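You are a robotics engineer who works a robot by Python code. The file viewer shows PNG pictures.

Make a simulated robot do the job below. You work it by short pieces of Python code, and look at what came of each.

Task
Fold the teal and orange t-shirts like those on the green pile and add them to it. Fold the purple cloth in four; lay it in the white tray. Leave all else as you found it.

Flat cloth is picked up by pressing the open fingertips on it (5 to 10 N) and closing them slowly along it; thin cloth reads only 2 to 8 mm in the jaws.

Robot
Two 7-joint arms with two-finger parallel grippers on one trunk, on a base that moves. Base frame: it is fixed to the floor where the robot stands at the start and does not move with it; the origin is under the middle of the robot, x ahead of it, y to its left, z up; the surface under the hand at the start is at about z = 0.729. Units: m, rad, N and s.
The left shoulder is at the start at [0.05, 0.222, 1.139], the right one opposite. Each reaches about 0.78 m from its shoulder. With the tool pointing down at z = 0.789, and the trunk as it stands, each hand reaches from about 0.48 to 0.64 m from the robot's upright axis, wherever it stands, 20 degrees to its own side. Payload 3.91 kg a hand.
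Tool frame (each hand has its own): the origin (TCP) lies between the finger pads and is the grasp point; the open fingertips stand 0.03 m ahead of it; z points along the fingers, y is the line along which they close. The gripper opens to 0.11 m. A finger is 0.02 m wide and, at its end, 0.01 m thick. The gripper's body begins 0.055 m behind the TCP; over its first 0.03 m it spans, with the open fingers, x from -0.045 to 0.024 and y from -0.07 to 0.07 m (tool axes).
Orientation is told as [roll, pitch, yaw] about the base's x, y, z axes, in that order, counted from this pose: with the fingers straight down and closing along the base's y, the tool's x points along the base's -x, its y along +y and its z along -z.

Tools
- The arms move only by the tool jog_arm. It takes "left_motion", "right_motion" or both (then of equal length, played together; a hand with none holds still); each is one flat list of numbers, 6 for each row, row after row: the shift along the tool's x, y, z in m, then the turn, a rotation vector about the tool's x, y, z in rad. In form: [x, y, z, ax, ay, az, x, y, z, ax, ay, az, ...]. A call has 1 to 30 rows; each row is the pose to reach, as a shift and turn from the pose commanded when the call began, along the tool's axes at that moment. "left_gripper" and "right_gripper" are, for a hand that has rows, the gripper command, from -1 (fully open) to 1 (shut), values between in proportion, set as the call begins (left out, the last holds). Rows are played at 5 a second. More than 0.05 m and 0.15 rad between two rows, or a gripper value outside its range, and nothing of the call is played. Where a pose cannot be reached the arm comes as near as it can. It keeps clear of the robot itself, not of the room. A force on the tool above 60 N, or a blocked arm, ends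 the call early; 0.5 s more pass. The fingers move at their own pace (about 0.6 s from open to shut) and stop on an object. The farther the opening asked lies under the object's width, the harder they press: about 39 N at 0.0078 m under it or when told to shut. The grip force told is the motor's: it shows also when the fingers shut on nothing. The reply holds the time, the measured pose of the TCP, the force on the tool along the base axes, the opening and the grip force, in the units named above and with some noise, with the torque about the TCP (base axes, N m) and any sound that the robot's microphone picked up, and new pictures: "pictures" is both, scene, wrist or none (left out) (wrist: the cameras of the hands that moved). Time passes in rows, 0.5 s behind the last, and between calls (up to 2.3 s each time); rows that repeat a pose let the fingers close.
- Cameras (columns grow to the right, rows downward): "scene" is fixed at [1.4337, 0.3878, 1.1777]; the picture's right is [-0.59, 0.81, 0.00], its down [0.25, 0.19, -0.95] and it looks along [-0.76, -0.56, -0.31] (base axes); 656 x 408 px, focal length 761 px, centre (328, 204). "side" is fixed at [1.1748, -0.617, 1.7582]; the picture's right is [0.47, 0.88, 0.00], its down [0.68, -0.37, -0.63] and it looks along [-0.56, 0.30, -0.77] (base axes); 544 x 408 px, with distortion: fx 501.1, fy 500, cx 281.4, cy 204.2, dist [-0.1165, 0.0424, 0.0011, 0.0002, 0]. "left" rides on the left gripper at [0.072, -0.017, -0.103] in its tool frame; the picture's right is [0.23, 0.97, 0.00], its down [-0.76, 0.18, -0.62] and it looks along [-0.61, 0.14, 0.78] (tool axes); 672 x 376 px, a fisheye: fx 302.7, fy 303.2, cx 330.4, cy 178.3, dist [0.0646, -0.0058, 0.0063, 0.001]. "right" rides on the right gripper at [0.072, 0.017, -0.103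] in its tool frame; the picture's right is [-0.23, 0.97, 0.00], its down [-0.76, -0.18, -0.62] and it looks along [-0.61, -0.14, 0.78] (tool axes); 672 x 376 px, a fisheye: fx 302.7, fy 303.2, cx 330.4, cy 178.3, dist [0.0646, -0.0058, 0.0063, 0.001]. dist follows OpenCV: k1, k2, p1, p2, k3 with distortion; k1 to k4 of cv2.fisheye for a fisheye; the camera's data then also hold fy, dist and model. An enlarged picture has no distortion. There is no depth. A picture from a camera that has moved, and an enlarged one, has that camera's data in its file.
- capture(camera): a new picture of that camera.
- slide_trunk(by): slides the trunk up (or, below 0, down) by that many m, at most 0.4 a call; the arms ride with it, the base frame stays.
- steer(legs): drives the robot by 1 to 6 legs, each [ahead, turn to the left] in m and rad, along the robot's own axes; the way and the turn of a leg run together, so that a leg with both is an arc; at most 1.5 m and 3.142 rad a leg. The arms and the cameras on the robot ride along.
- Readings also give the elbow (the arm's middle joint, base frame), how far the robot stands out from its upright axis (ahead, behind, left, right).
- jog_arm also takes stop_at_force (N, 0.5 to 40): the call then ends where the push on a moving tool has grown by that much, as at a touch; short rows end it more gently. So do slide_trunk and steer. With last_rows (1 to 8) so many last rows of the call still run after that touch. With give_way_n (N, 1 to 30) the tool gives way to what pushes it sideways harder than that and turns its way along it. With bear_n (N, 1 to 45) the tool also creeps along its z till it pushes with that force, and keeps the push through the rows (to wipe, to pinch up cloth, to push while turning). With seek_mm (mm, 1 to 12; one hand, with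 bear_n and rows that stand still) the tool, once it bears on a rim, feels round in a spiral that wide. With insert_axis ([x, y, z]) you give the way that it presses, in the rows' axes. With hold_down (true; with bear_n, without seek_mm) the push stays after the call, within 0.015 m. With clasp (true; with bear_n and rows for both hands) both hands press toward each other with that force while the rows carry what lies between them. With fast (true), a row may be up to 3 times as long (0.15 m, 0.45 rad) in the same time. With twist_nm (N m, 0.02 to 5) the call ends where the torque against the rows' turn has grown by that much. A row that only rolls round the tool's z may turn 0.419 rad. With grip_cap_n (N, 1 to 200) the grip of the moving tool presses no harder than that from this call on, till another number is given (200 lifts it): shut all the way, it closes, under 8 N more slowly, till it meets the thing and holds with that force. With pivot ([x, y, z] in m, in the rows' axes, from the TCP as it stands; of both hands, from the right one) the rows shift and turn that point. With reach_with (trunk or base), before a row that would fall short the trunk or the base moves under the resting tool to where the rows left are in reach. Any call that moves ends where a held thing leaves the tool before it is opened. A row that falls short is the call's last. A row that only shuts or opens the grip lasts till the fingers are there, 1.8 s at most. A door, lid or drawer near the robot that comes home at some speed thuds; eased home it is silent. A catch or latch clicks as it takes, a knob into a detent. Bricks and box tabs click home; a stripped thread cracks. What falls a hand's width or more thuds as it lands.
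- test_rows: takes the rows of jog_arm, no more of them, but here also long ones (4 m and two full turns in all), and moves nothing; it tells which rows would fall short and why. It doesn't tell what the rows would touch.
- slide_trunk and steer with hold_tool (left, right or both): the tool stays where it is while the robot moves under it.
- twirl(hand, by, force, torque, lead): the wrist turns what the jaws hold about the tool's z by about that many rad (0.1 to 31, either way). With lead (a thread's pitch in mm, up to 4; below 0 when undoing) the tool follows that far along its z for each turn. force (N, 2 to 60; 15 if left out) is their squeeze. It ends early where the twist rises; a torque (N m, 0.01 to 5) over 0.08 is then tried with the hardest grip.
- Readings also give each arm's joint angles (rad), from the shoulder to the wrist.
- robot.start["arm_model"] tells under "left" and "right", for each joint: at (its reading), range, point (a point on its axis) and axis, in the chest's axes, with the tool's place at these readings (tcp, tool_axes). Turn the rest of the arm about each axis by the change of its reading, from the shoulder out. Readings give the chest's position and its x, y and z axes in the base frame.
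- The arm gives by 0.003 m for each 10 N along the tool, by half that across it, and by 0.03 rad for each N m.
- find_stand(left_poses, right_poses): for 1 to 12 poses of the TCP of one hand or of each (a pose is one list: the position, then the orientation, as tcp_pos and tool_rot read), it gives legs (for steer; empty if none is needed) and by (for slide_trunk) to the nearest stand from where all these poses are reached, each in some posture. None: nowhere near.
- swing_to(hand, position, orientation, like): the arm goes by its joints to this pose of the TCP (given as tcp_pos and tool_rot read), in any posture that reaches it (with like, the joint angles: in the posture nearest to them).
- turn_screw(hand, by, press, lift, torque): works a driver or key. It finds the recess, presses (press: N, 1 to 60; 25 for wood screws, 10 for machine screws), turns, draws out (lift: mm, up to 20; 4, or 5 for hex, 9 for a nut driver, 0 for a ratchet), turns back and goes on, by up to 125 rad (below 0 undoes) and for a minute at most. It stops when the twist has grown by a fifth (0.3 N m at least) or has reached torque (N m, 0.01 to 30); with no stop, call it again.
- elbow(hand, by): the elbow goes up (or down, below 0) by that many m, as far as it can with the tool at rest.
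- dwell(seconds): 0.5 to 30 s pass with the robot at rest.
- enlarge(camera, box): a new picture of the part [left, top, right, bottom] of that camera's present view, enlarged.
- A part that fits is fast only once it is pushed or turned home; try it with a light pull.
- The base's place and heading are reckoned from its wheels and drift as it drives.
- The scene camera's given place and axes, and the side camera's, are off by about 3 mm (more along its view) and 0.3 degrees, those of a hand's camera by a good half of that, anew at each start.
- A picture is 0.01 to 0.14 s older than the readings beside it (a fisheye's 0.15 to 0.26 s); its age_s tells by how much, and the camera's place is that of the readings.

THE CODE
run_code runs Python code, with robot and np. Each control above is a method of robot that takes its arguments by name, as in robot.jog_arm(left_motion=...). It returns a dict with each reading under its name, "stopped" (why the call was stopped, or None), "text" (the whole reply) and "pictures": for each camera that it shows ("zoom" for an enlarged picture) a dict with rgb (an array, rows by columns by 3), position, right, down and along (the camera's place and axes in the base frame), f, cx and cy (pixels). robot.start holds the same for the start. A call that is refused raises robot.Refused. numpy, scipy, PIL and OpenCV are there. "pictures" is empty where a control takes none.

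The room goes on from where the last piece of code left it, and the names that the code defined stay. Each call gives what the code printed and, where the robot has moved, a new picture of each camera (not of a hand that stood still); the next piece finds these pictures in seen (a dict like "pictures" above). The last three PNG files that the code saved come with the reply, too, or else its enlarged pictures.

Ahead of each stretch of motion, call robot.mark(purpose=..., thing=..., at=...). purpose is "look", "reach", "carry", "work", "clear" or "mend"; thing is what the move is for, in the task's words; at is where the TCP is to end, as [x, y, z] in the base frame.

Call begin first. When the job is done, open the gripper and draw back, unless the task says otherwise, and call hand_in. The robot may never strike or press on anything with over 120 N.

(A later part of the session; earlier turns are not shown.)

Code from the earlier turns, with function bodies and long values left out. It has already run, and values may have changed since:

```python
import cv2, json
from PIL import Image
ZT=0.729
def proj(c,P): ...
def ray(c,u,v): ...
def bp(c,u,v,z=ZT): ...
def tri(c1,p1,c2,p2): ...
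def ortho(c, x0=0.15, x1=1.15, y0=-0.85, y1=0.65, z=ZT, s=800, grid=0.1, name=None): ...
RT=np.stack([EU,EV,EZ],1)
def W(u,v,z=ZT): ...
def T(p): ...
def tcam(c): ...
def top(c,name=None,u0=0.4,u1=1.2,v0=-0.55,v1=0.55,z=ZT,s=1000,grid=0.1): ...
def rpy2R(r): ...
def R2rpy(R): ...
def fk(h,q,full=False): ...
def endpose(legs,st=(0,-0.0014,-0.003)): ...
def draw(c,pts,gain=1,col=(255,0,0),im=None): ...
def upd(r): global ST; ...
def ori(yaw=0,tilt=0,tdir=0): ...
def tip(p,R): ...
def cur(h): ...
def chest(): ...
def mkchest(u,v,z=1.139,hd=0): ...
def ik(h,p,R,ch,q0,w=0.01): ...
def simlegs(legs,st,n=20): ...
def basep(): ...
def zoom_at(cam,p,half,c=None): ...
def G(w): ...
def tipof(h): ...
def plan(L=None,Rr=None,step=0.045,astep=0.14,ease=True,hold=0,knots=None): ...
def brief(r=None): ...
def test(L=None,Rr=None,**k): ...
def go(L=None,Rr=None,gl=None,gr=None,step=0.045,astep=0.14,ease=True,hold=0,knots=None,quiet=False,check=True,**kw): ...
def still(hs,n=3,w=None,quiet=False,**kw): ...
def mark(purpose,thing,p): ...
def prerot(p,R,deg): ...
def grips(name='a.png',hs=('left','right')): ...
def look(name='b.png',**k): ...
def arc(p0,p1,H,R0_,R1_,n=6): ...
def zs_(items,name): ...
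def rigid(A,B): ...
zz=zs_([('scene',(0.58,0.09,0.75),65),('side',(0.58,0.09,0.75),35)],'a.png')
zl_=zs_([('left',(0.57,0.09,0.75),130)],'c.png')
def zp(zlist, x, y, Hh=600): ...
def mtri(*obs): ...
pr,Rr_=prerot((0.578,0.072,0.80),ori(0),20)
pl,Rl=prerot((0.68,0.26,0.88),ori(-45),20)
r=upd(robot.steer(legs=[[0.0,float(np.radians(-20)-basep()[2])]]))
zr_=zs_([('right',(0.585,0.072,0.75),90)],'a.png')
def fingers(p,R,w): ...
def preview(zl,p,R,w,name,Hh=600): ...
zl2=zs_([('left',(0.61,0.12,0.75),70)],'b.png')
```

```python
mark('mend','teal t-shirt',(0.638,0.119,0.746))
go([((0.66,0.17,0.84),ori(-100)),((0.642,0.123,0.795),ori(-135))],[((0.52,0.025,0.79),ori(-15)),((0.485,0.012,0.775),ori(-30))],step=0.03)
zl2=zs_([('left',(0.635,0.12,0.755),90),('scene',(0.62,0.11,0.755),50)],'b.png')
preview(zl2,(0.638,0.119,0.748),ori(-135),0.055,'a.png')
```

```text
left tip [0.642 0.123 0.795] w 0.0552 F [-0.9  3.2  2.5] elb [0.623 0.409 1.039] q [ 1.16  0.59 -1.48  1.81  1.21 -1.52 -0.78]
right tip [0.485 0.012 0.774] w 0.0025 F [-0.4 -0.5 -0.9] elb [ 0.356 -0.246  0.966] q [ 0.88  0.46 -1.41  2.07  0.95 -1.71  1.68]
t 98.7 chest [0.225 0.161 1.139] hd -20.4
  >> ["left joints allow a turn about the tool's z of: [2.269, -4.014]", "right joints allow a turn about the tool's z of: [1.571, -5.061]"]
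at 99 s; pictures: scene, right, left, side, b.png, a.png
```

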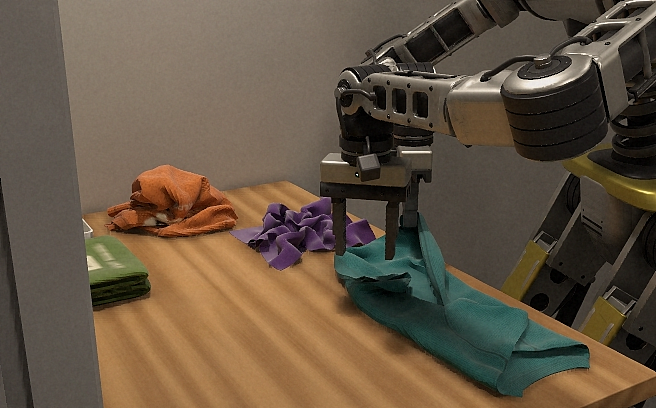

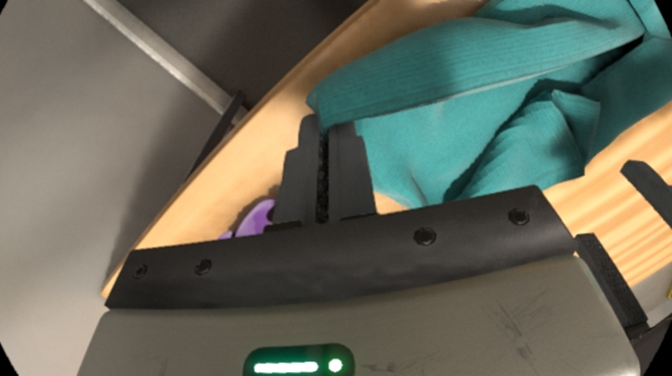

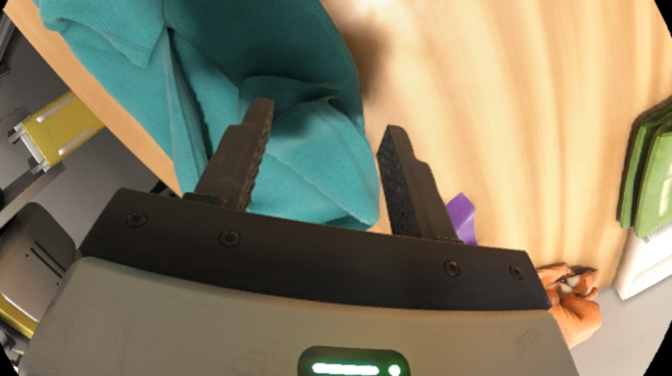

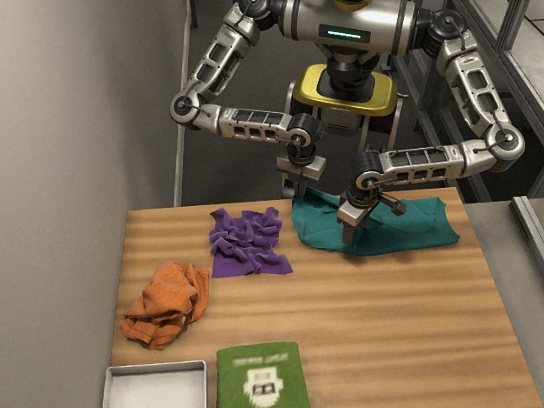

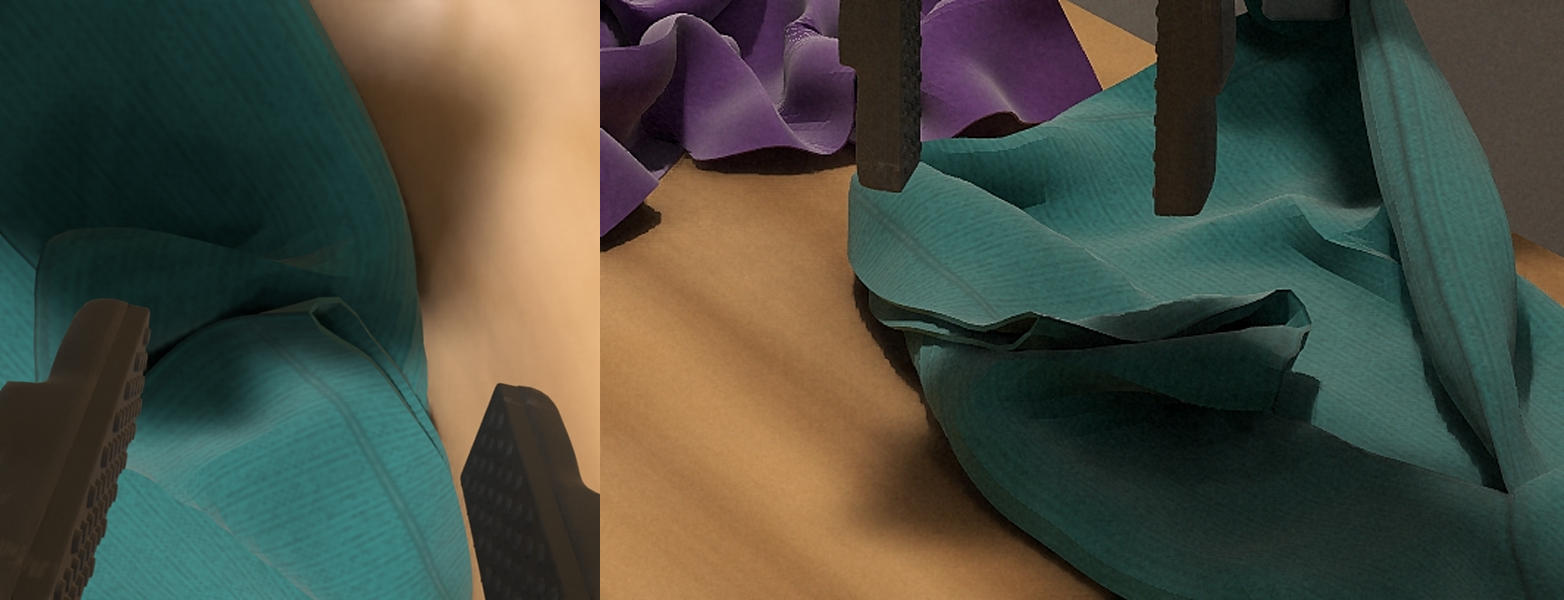

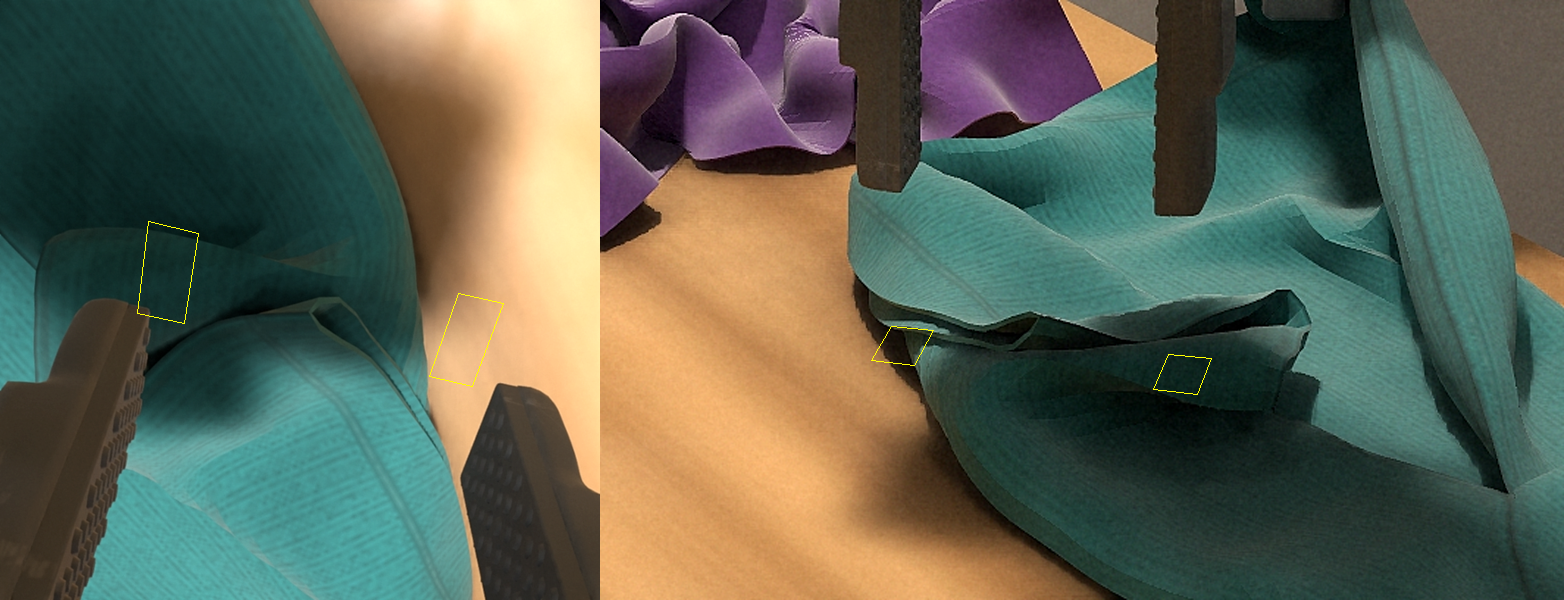

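```python
pc,e=mtri(zp(zl2,325,303),zp(zl2,1030,320));print(pc,e)
print('Z layer',mtri(zp(zl2,45,245),zp(zl2,1305,335)))
g=np.array([pc[0]-0.011,pc[1]-0.011,pc[2]-0.010])
preview(zl2,g,ori(-135),0.046,'b.png')
assert max(e)<0.005 and 0.742<g[2]<0.756
go([(g,ori(-135))],gl=0.046,step=0.025,quiet=True)
still(['left'],n=2,w=0,grip_cap_n=35,quiet=True)
go([(g+[0.012,-0.008,0.03],ori(-145))],step=0.02)
zs_([('left',g+[0.012,-0.008,0.02],110),('scene',(0.62,0.10,0.76),65)],'a.png');
```

```text
[0.643 0.124 0.761] [0.0008, 0.0008]
Z layer (array([0.601, 0.163, 0.761]), [0.0033, 0.0033])
left tip [0.644 0.104 0.78 ] w 0.0025 F [0.1 0.5 0.6] elb [0.624 0.391 1.033] q [ 1.16  0.53 -1.51  1.73  1.2  -1.48 -0.97]
right tip [0.485 0.012 0.774] w 0.0025 F [-0.2 -0.6 -0.7] elb [ 0.356 -0.246  0.966] q [ 0.88  0.46 -1.41  2.07  0.95 -1.71  1.68]
t 103.5 chest [0.225 0.161 1.139] hd -20.4
  >> ["left joints allow a turn about the tool's z of: [2.094, -4.363]"]
at 103 s; pictures: scene, left, side, b.png, a.png
```

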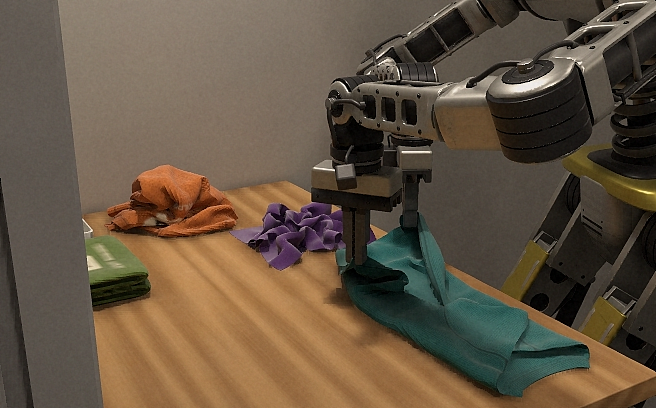

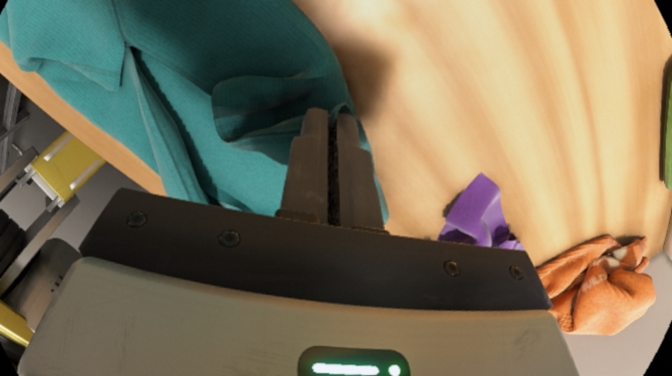

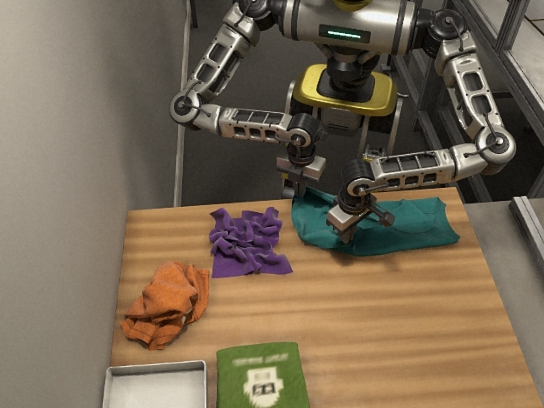

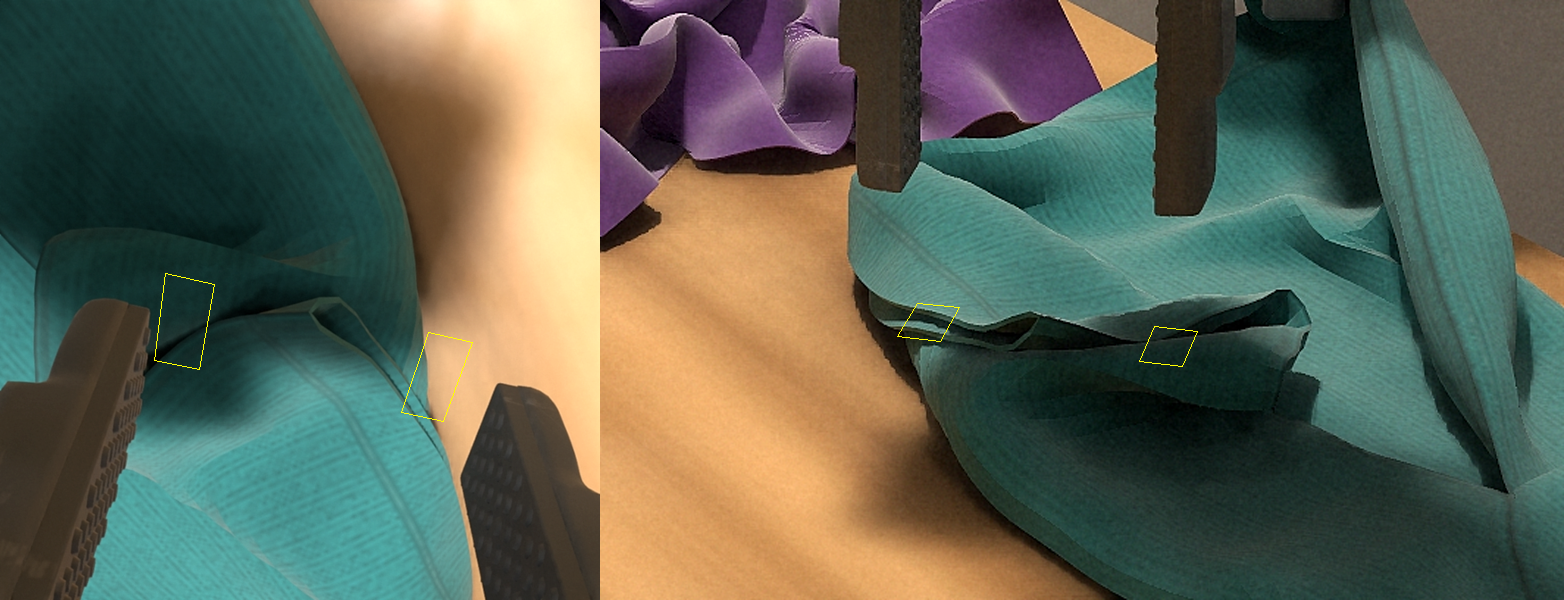

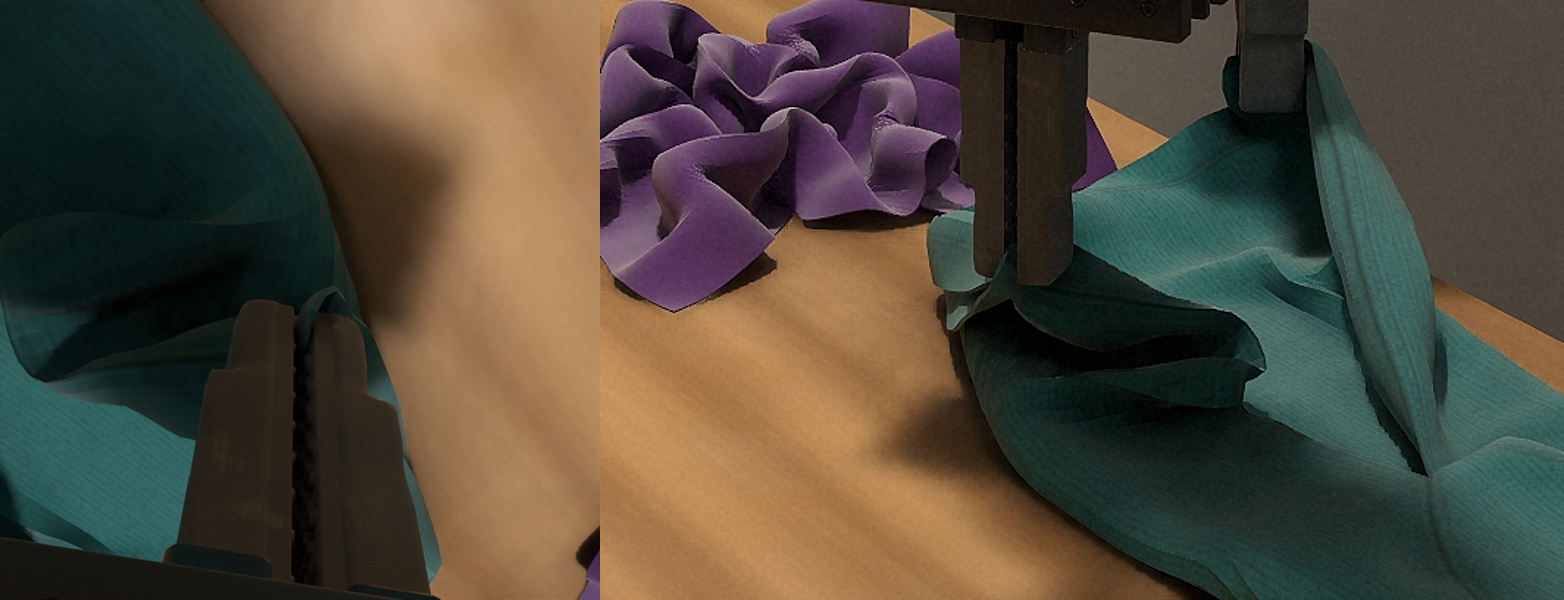

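```python
mark('mend','teal t-shirt',(0.74,0.005,0.775))
go([((0.70,0.065,0.79),ori(-170)),((0.74,0.008,0.775),ori(-200))],[((0.48,0.008,0.775),None),((0.468,0.0,0.77),None)],step=0.025)
look();
zs_([('scene',(0.60,0.08,0.76),110),('left',(0.66,0.04,0.74),170)],'a.png');
```

```text
left tip [0.739 0.007 0.775] w 0.0022 F [0.  1.  0.5] elb [0.619 0.264 1.049] q [ 1.26  0.11 -1.52  0.94  1.31 -1.4  -2.29]
right tip [ 0.468 -0.001  0.77 ] w 0.0025 F [-0.9 -0.2 -1.1] elb [ 0.34  -0.259  0.966] q [ 0.86  0.52 -1.42  2.13  0.93 -1.7   1.69]
t 105.6 chest [0.225 0.161 1.139] hd -20.4
  >> ["left joints allow a turn about the tool's z of: [0.698, -5.411]", "right joints allow a turn about the tool's z of: [1.571, -5.061]"]
at 106 s; pictures: scene, right, left, side, b.png, a.png
```

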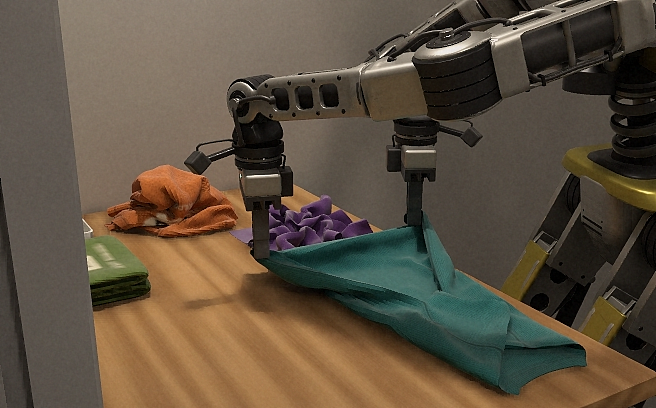

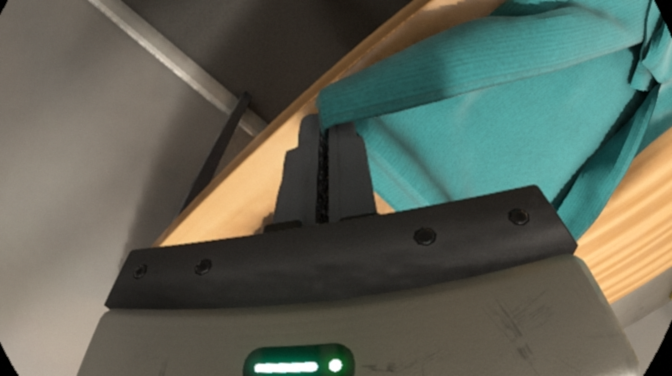

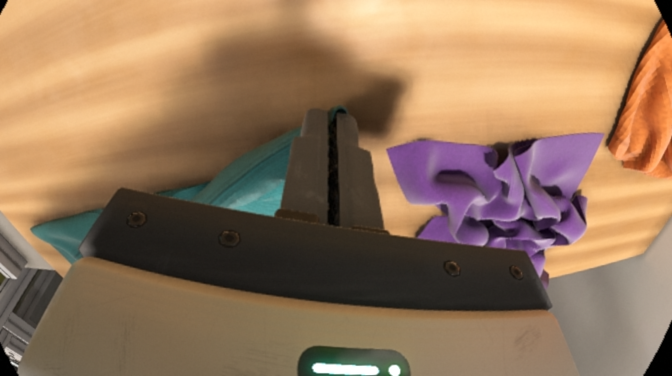

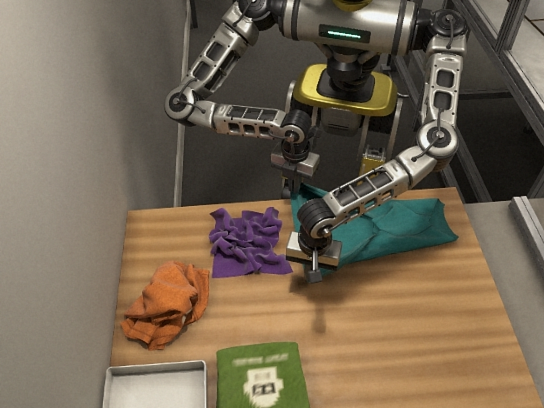

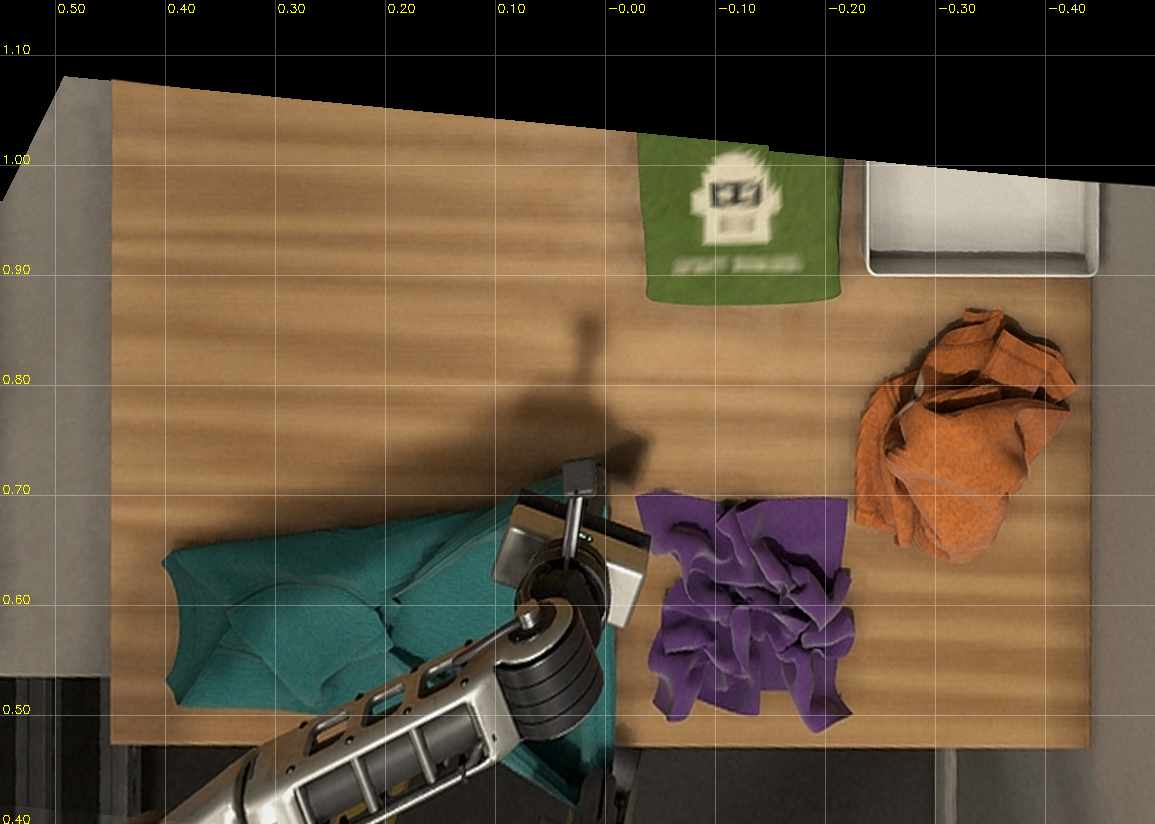

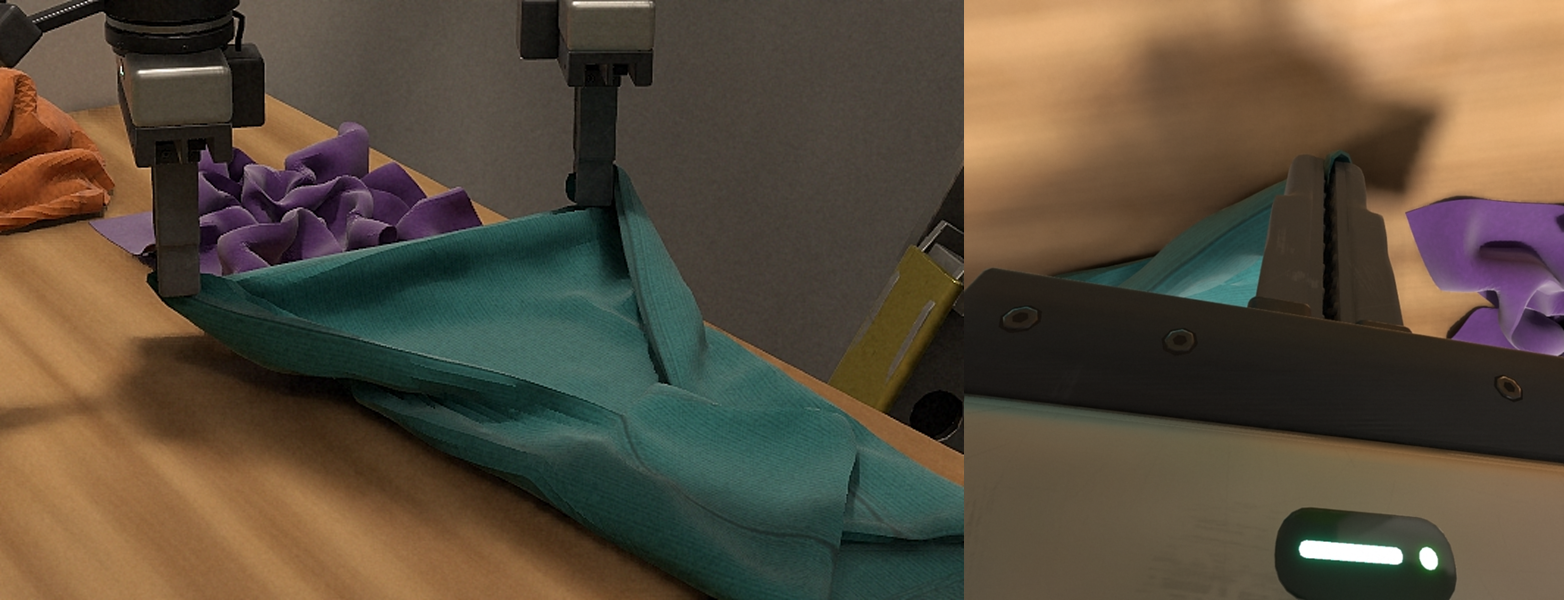

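```python
mark('work','teal t-shirt',(0.641,-0.012,0.75))
L=[((0.738,-0.008,0.748),ori(-200)),((0.715,-0.012,0.762),ori(-200,3,180)),((0.68,-0.014,0.768),ori(-198,9,180)),((0.643,-0.014,0.751),ori(-195,15,180))]
Rr=[((0.468,-0.012,0.748),ori(-30)),((0.488,-0.016,0.762),ori(-28,7,0)),((0.523,-0.018,0.768),ori(-24,17,0)),((0.558,-0.018,0.751),ori(-20,28,0))]
test(L,Rr,step=0.02)
go(L,Rr,step=0.02)
look();
zs_([('scene',(0.60,0.06,0.75),90),('right',(0.56,0.0,0.74),150)],'a.png');
```

```text
{'left': 8, 'right': 8} every row is in reach
left tip [ 0.643 -0.014  0.751] w 0.0022 F [0.5 2.  0.1] elb [0.603 0.25  1.023] q [ 1.16  0.04 -1.49  0.96  1.45 -1.47 -2.15]
right tip [ 0.558 -0.018  0.751] w 0.0025 F [-2.3 -1.7 -1.6] elb [ 0.321 -0.272  0.967] q [ 0.83  0.6  -1.54  2.09  0.4  -1.35  1.54]
t 107.8 chest [0.225 0.161 1.14 ] hd -20.4
  >> ["left joints allow a turn about the tool's z of: [0.698, -5.236]", "right joints allow a turn about the tool's z of: [2.443, -5.585]"]
at 108 s; pictures: scene, right, left, side, b.png, a.png
```

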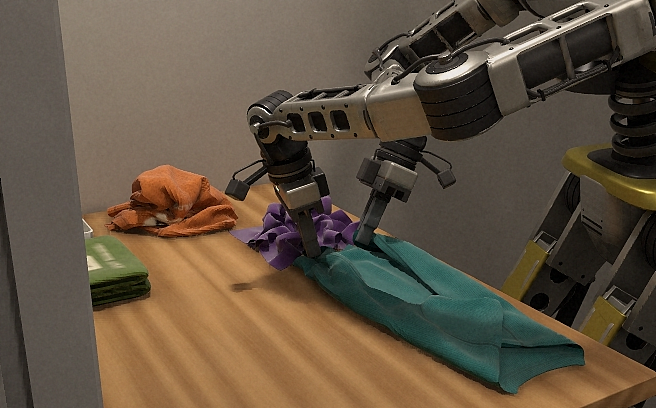

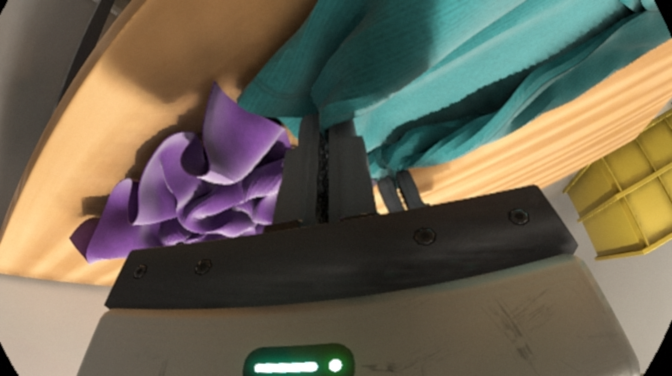

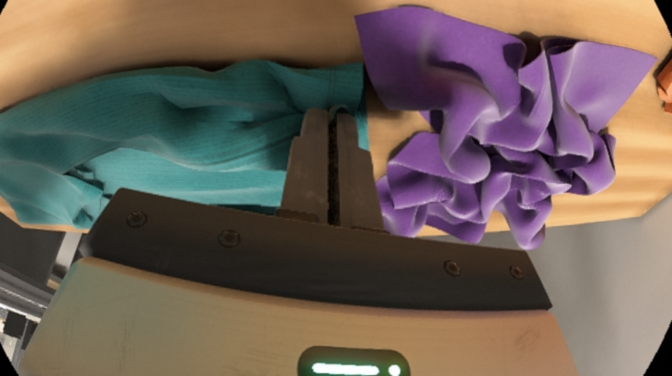

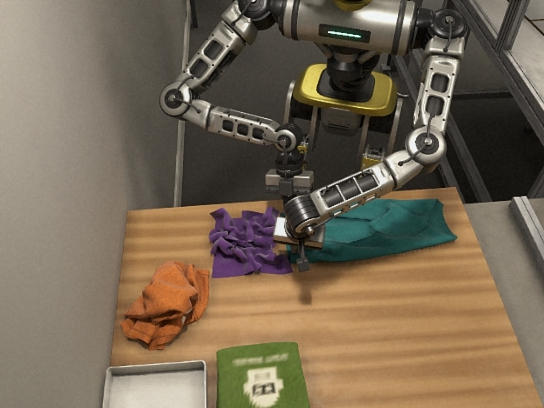

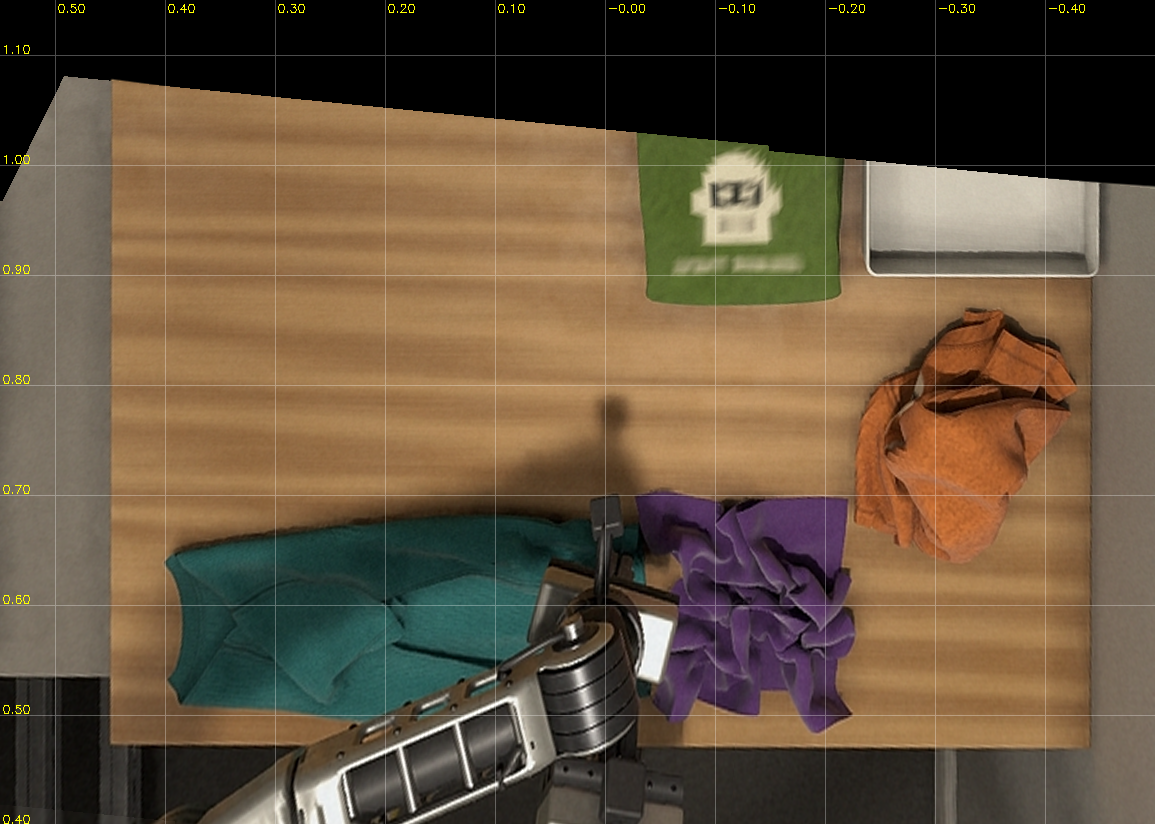

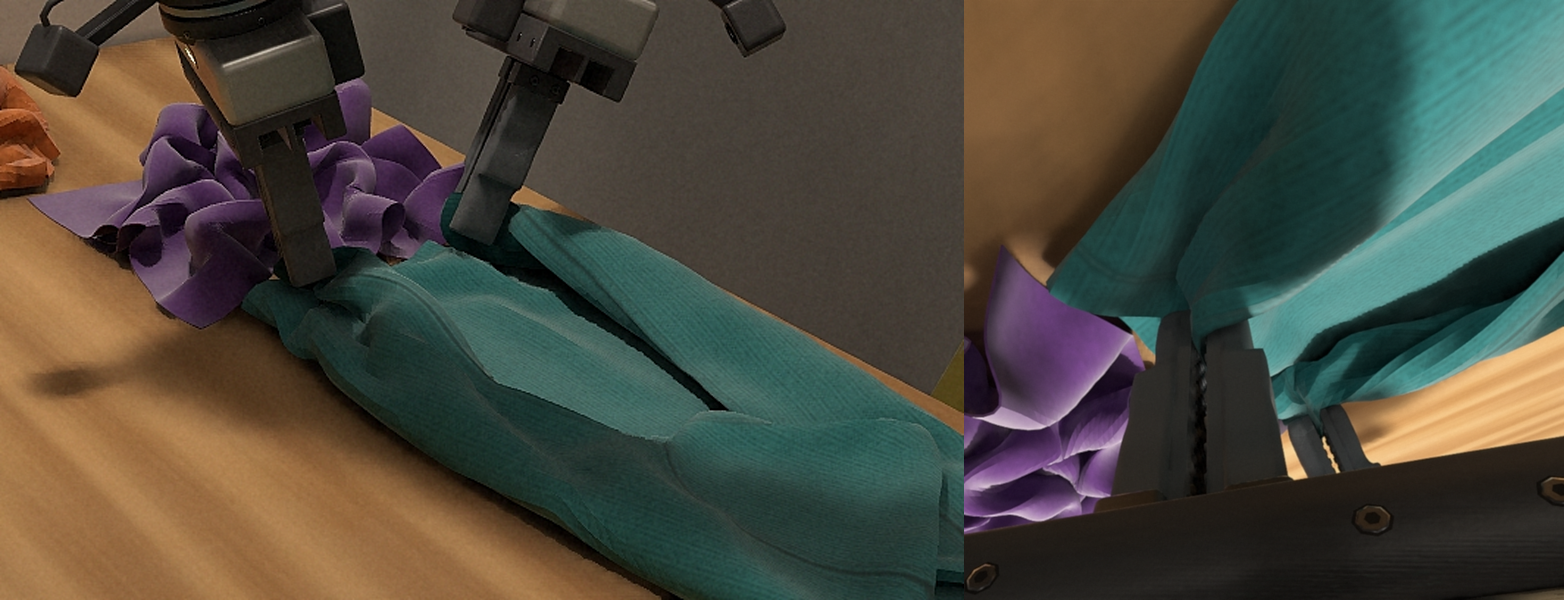

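```python
mark('clear','teal t-shirt',(0.66,0.0,0.82))
L=[((0.636,-0.016,0.753),None),((0.635,-0.018,0.78),ori(-190,12,180)),((0.675,0.01,0.83),ori(-183,0,180))]
Rr=[((0.562,-0.018,0.753),None),((0.555,-0.02,0.78),ori(-12,26,0)),((0.53,-0.01,0.82),ori(-3,15,0))]
go(L,Rr,step=0.025,gl=0.025,gr=0.025,knots=[0,1,2.5,5])
look();
zs_([('scene',(0.60,0.04,0.75),75),('right',(0.57,0.0,0.74),150)],'a.png');
ims=[top(robot.capture(camera=h)['pictures'][h],None,0.45,0.75,-0.1,0.2,z=0.738,s=2300,grid=0.02) for h in ('left','right')]
Image.fromarray(np.hstack(ims)).save('c.png')
```

```text
left tip [0.675 0.011 0.83 ] w 0.0254 F [-0.9  1.4  0.8] elb [0.633 0.298 1.068] q [ 1.32  0.23 -1.51  1.38  1.33 -1.52 -1.69]
right tip [ 0.53 -0.01  0.82] w 0.0245 F [-1.5 -1.5 -1.5] elb [ 0.364 -0.276  1.013] q [ 1.07  0.55 -1.48  2.19  0.87 -1.58  1.29]
t 109.4 chest [0.225 0.161 1.139] hd -20.4
  >> ["left joints allow a turn about the tool's z of: [1.222, -5.061]", "right joints allow a turn about the tool's z of: [2.269, -5.061]"]
at 109 s; pictures: scene, right, left, side, b.png, a.png, c.png
```

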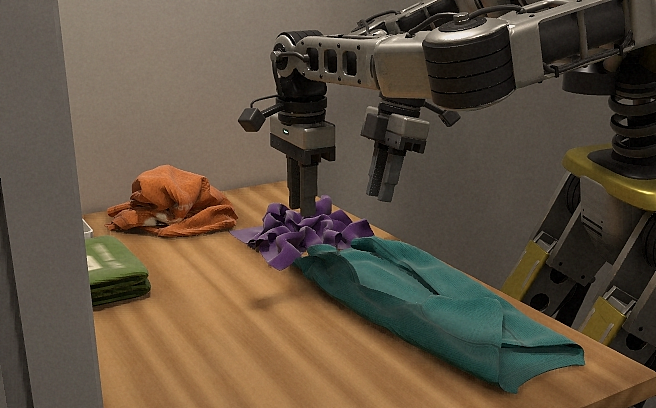

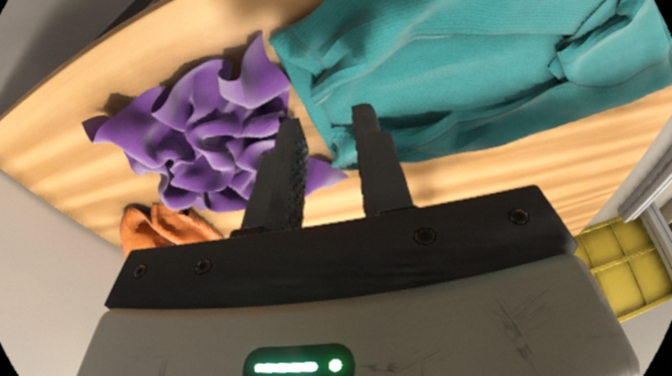

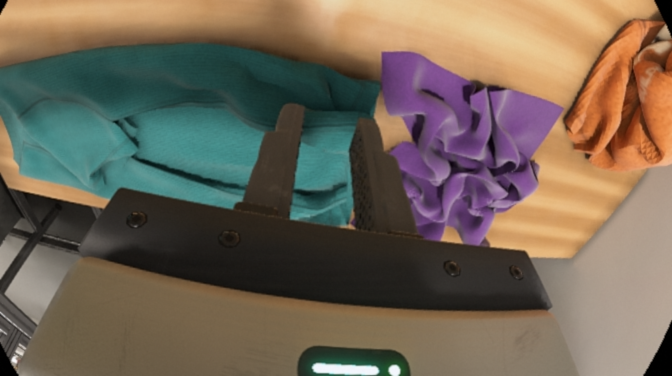

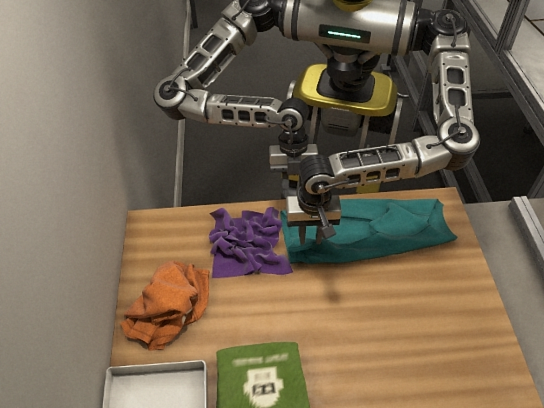

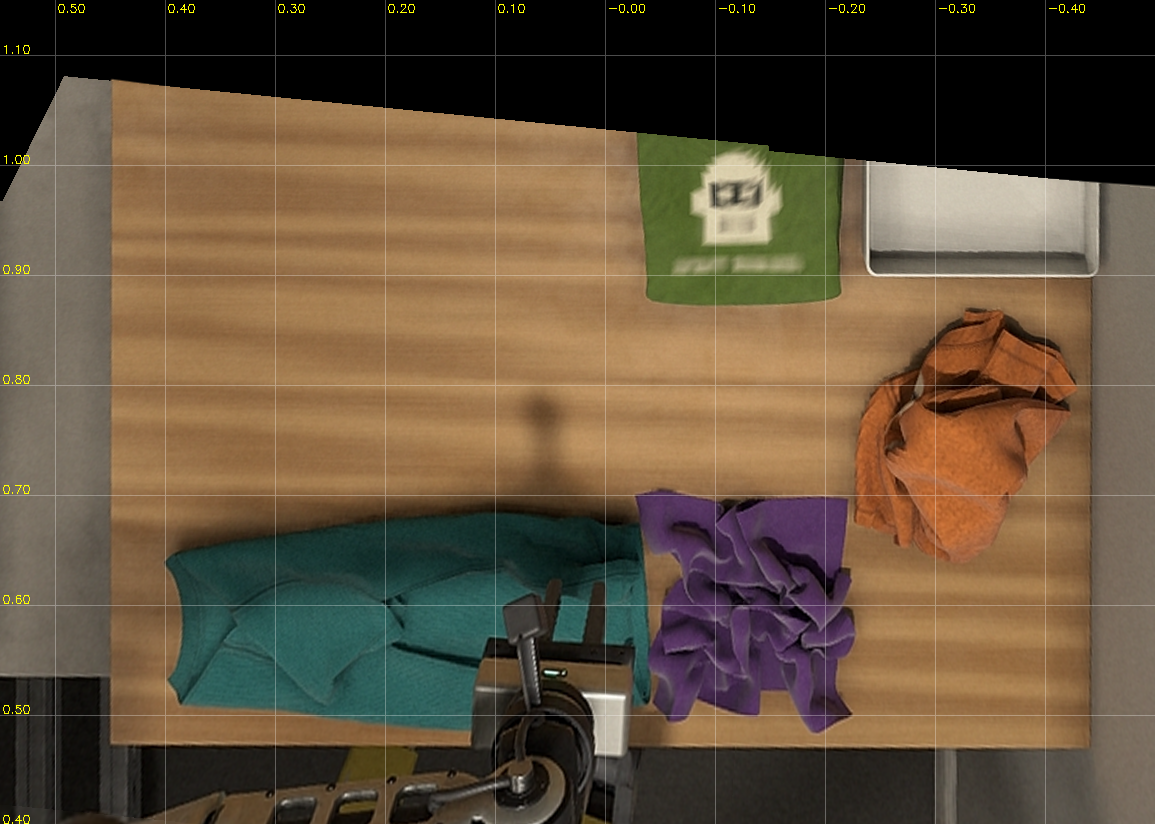

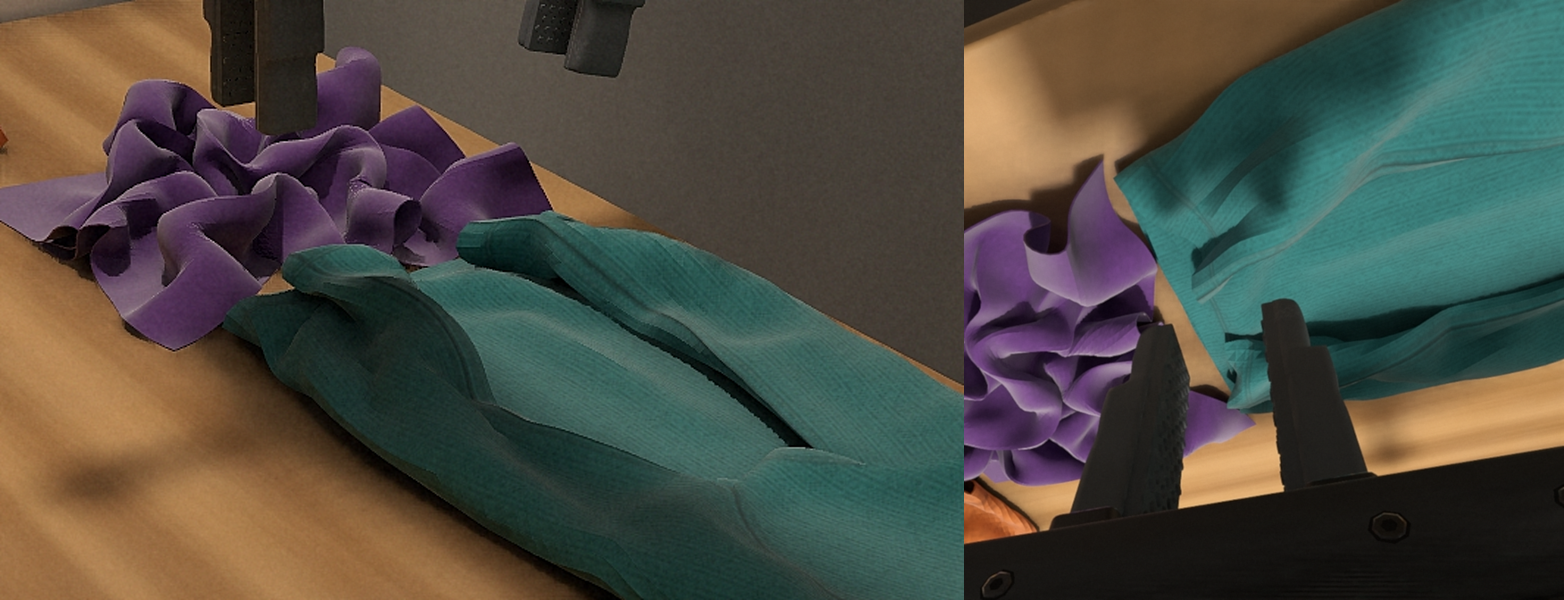

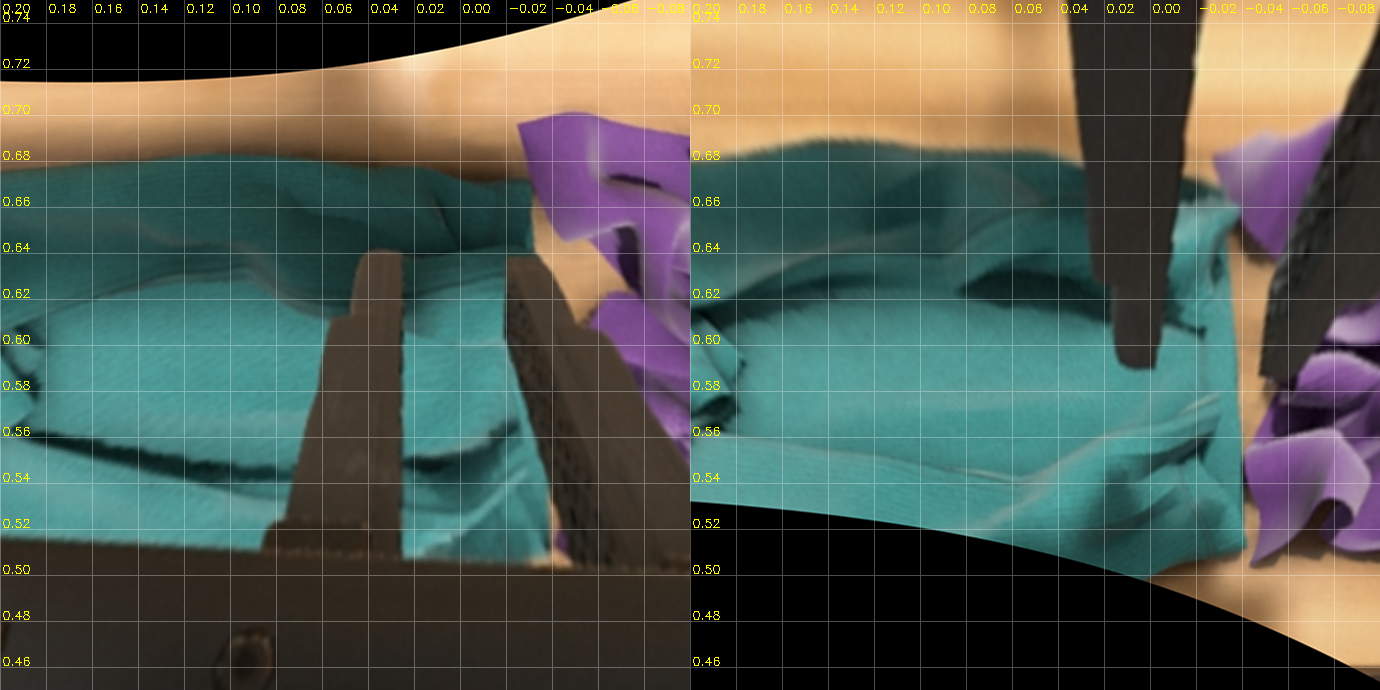

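```python
zz=zs_([('side',(0.58,0.31,0.74),38),('scene',(0.58,0.33,0.745),75)],'a.png')
top(zz[0],'b.png',0.47,0.70,0.18,0.43,z=0.74,s=3200,grid=0.02);
```

```text
at 109 s; pictures: a.png, b.png
```

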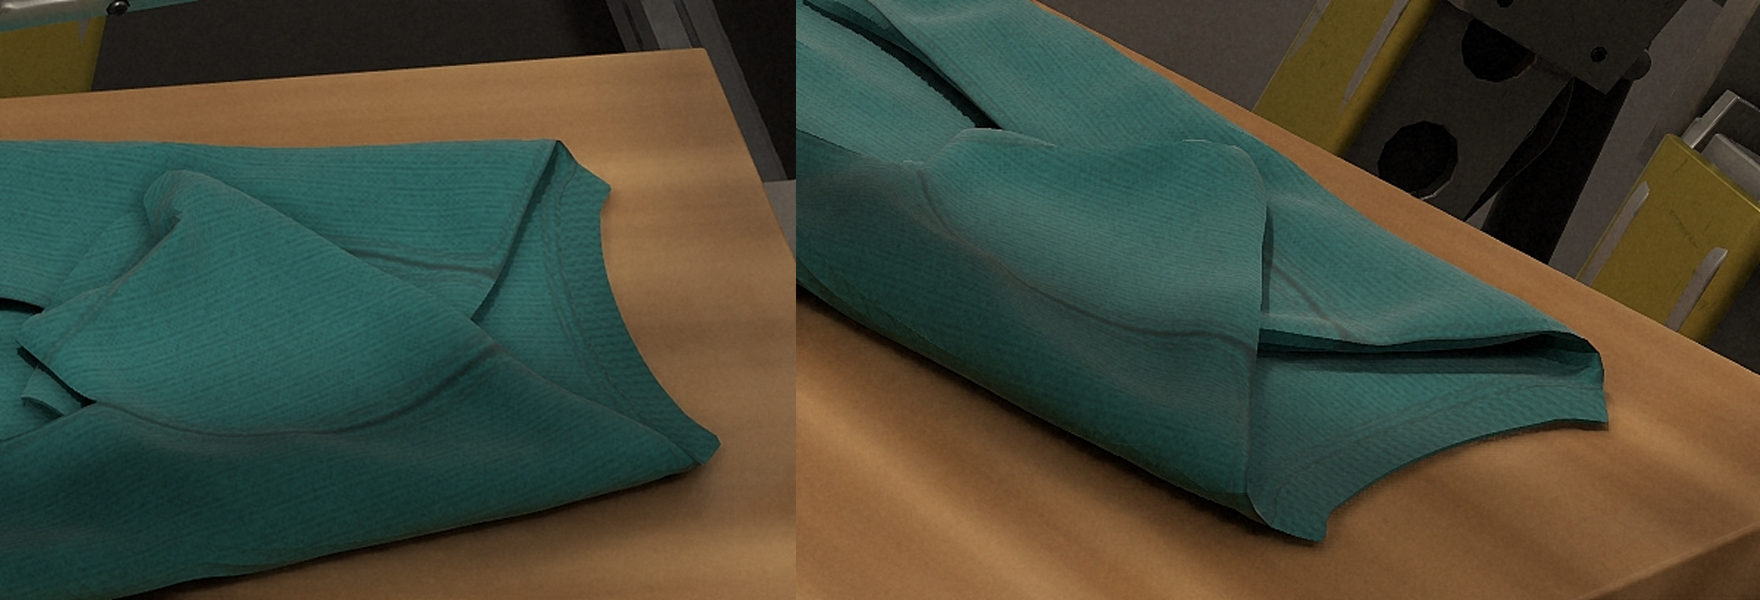

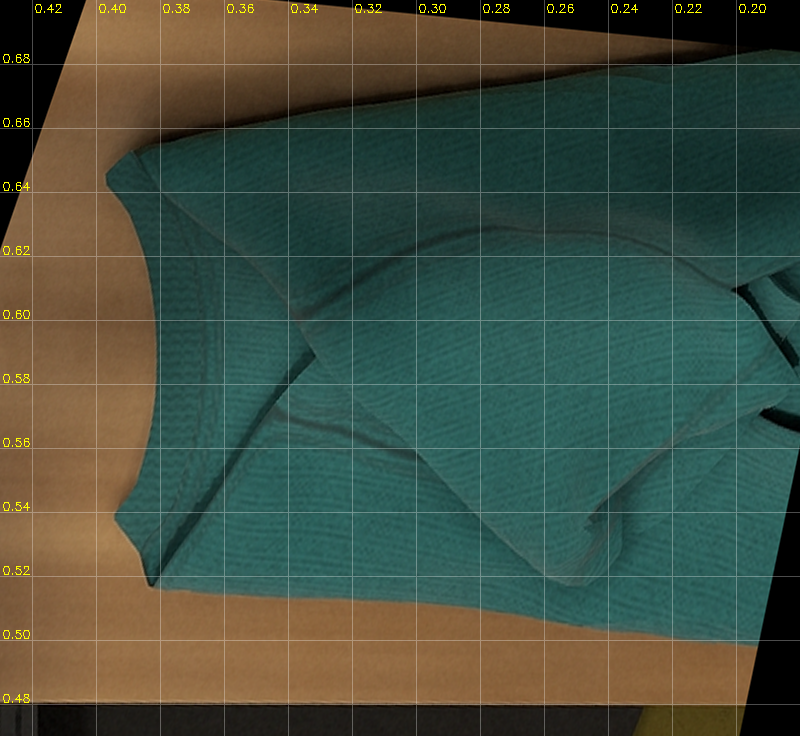

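```python
mark('mend','teal t-shirt',(0.581,0.325,ZT+0.005))
go([((0.61,0.27,0.81),ori(-110)),((0.581,0.326,ZT+0.016),ori(-90))],gl=0.035,quiet=True)
still(['left'],n=5,bear_n=5)
still(['left'],n=3,w=0.098,bear_n=4)
look();
zz=zs_([('left',(0.58,0.33,0.74),170),('scene',(0.58,0.33,0.745),85)],'a.png')
```

```text
left tip [0.582 0.326 0.74 ] w 0.0353 F [-0.5 -0.1  0.7] elb [0.522 0.585 1.071] q [ 0.86  1.27 -1.52  2.22  1.   -1.22 -0.17]
right tip [ 0.531 -0.01   0.82 ] w 0.0245 F [-1.6 -1.8 -1.5] elb [ 0.364 -0.276  1.013] q [ 1.06  0.55 -1.48  2.19  0.87 -1.58  1.29]
t 113.7 chest [0.225 0.161 1.14 ] hd -20.4
  >> ["left joints allow a turn about the tool's z of: [2.793, -3.142]"]
left tip [0.582 0.326 0.74 ] w 0.0983 F [-0.6 -0.4  0.7] elb [0.522 0.585 1.071] q [ 0.86  1.27 -1.52  2.22  1.   -1.22 -0.17]
right tip [ 0.531 -0.01   0.82 ] w 0.0245 F [-1.7 -1.5 -1.5] elb [ 0.364 -0.276  1.013] q [ 1.06  0.55 -1.48  2.19  0.87 -1.58  1.29]
t 119.3 chest [0.225 0.161 1.14 ] hd -20.4
  >> ["left joints allow a turn about the tool's z of: [2.793, -3.142]"]
at 119 s; pictures: scene, left, side, b.png, a.png
```

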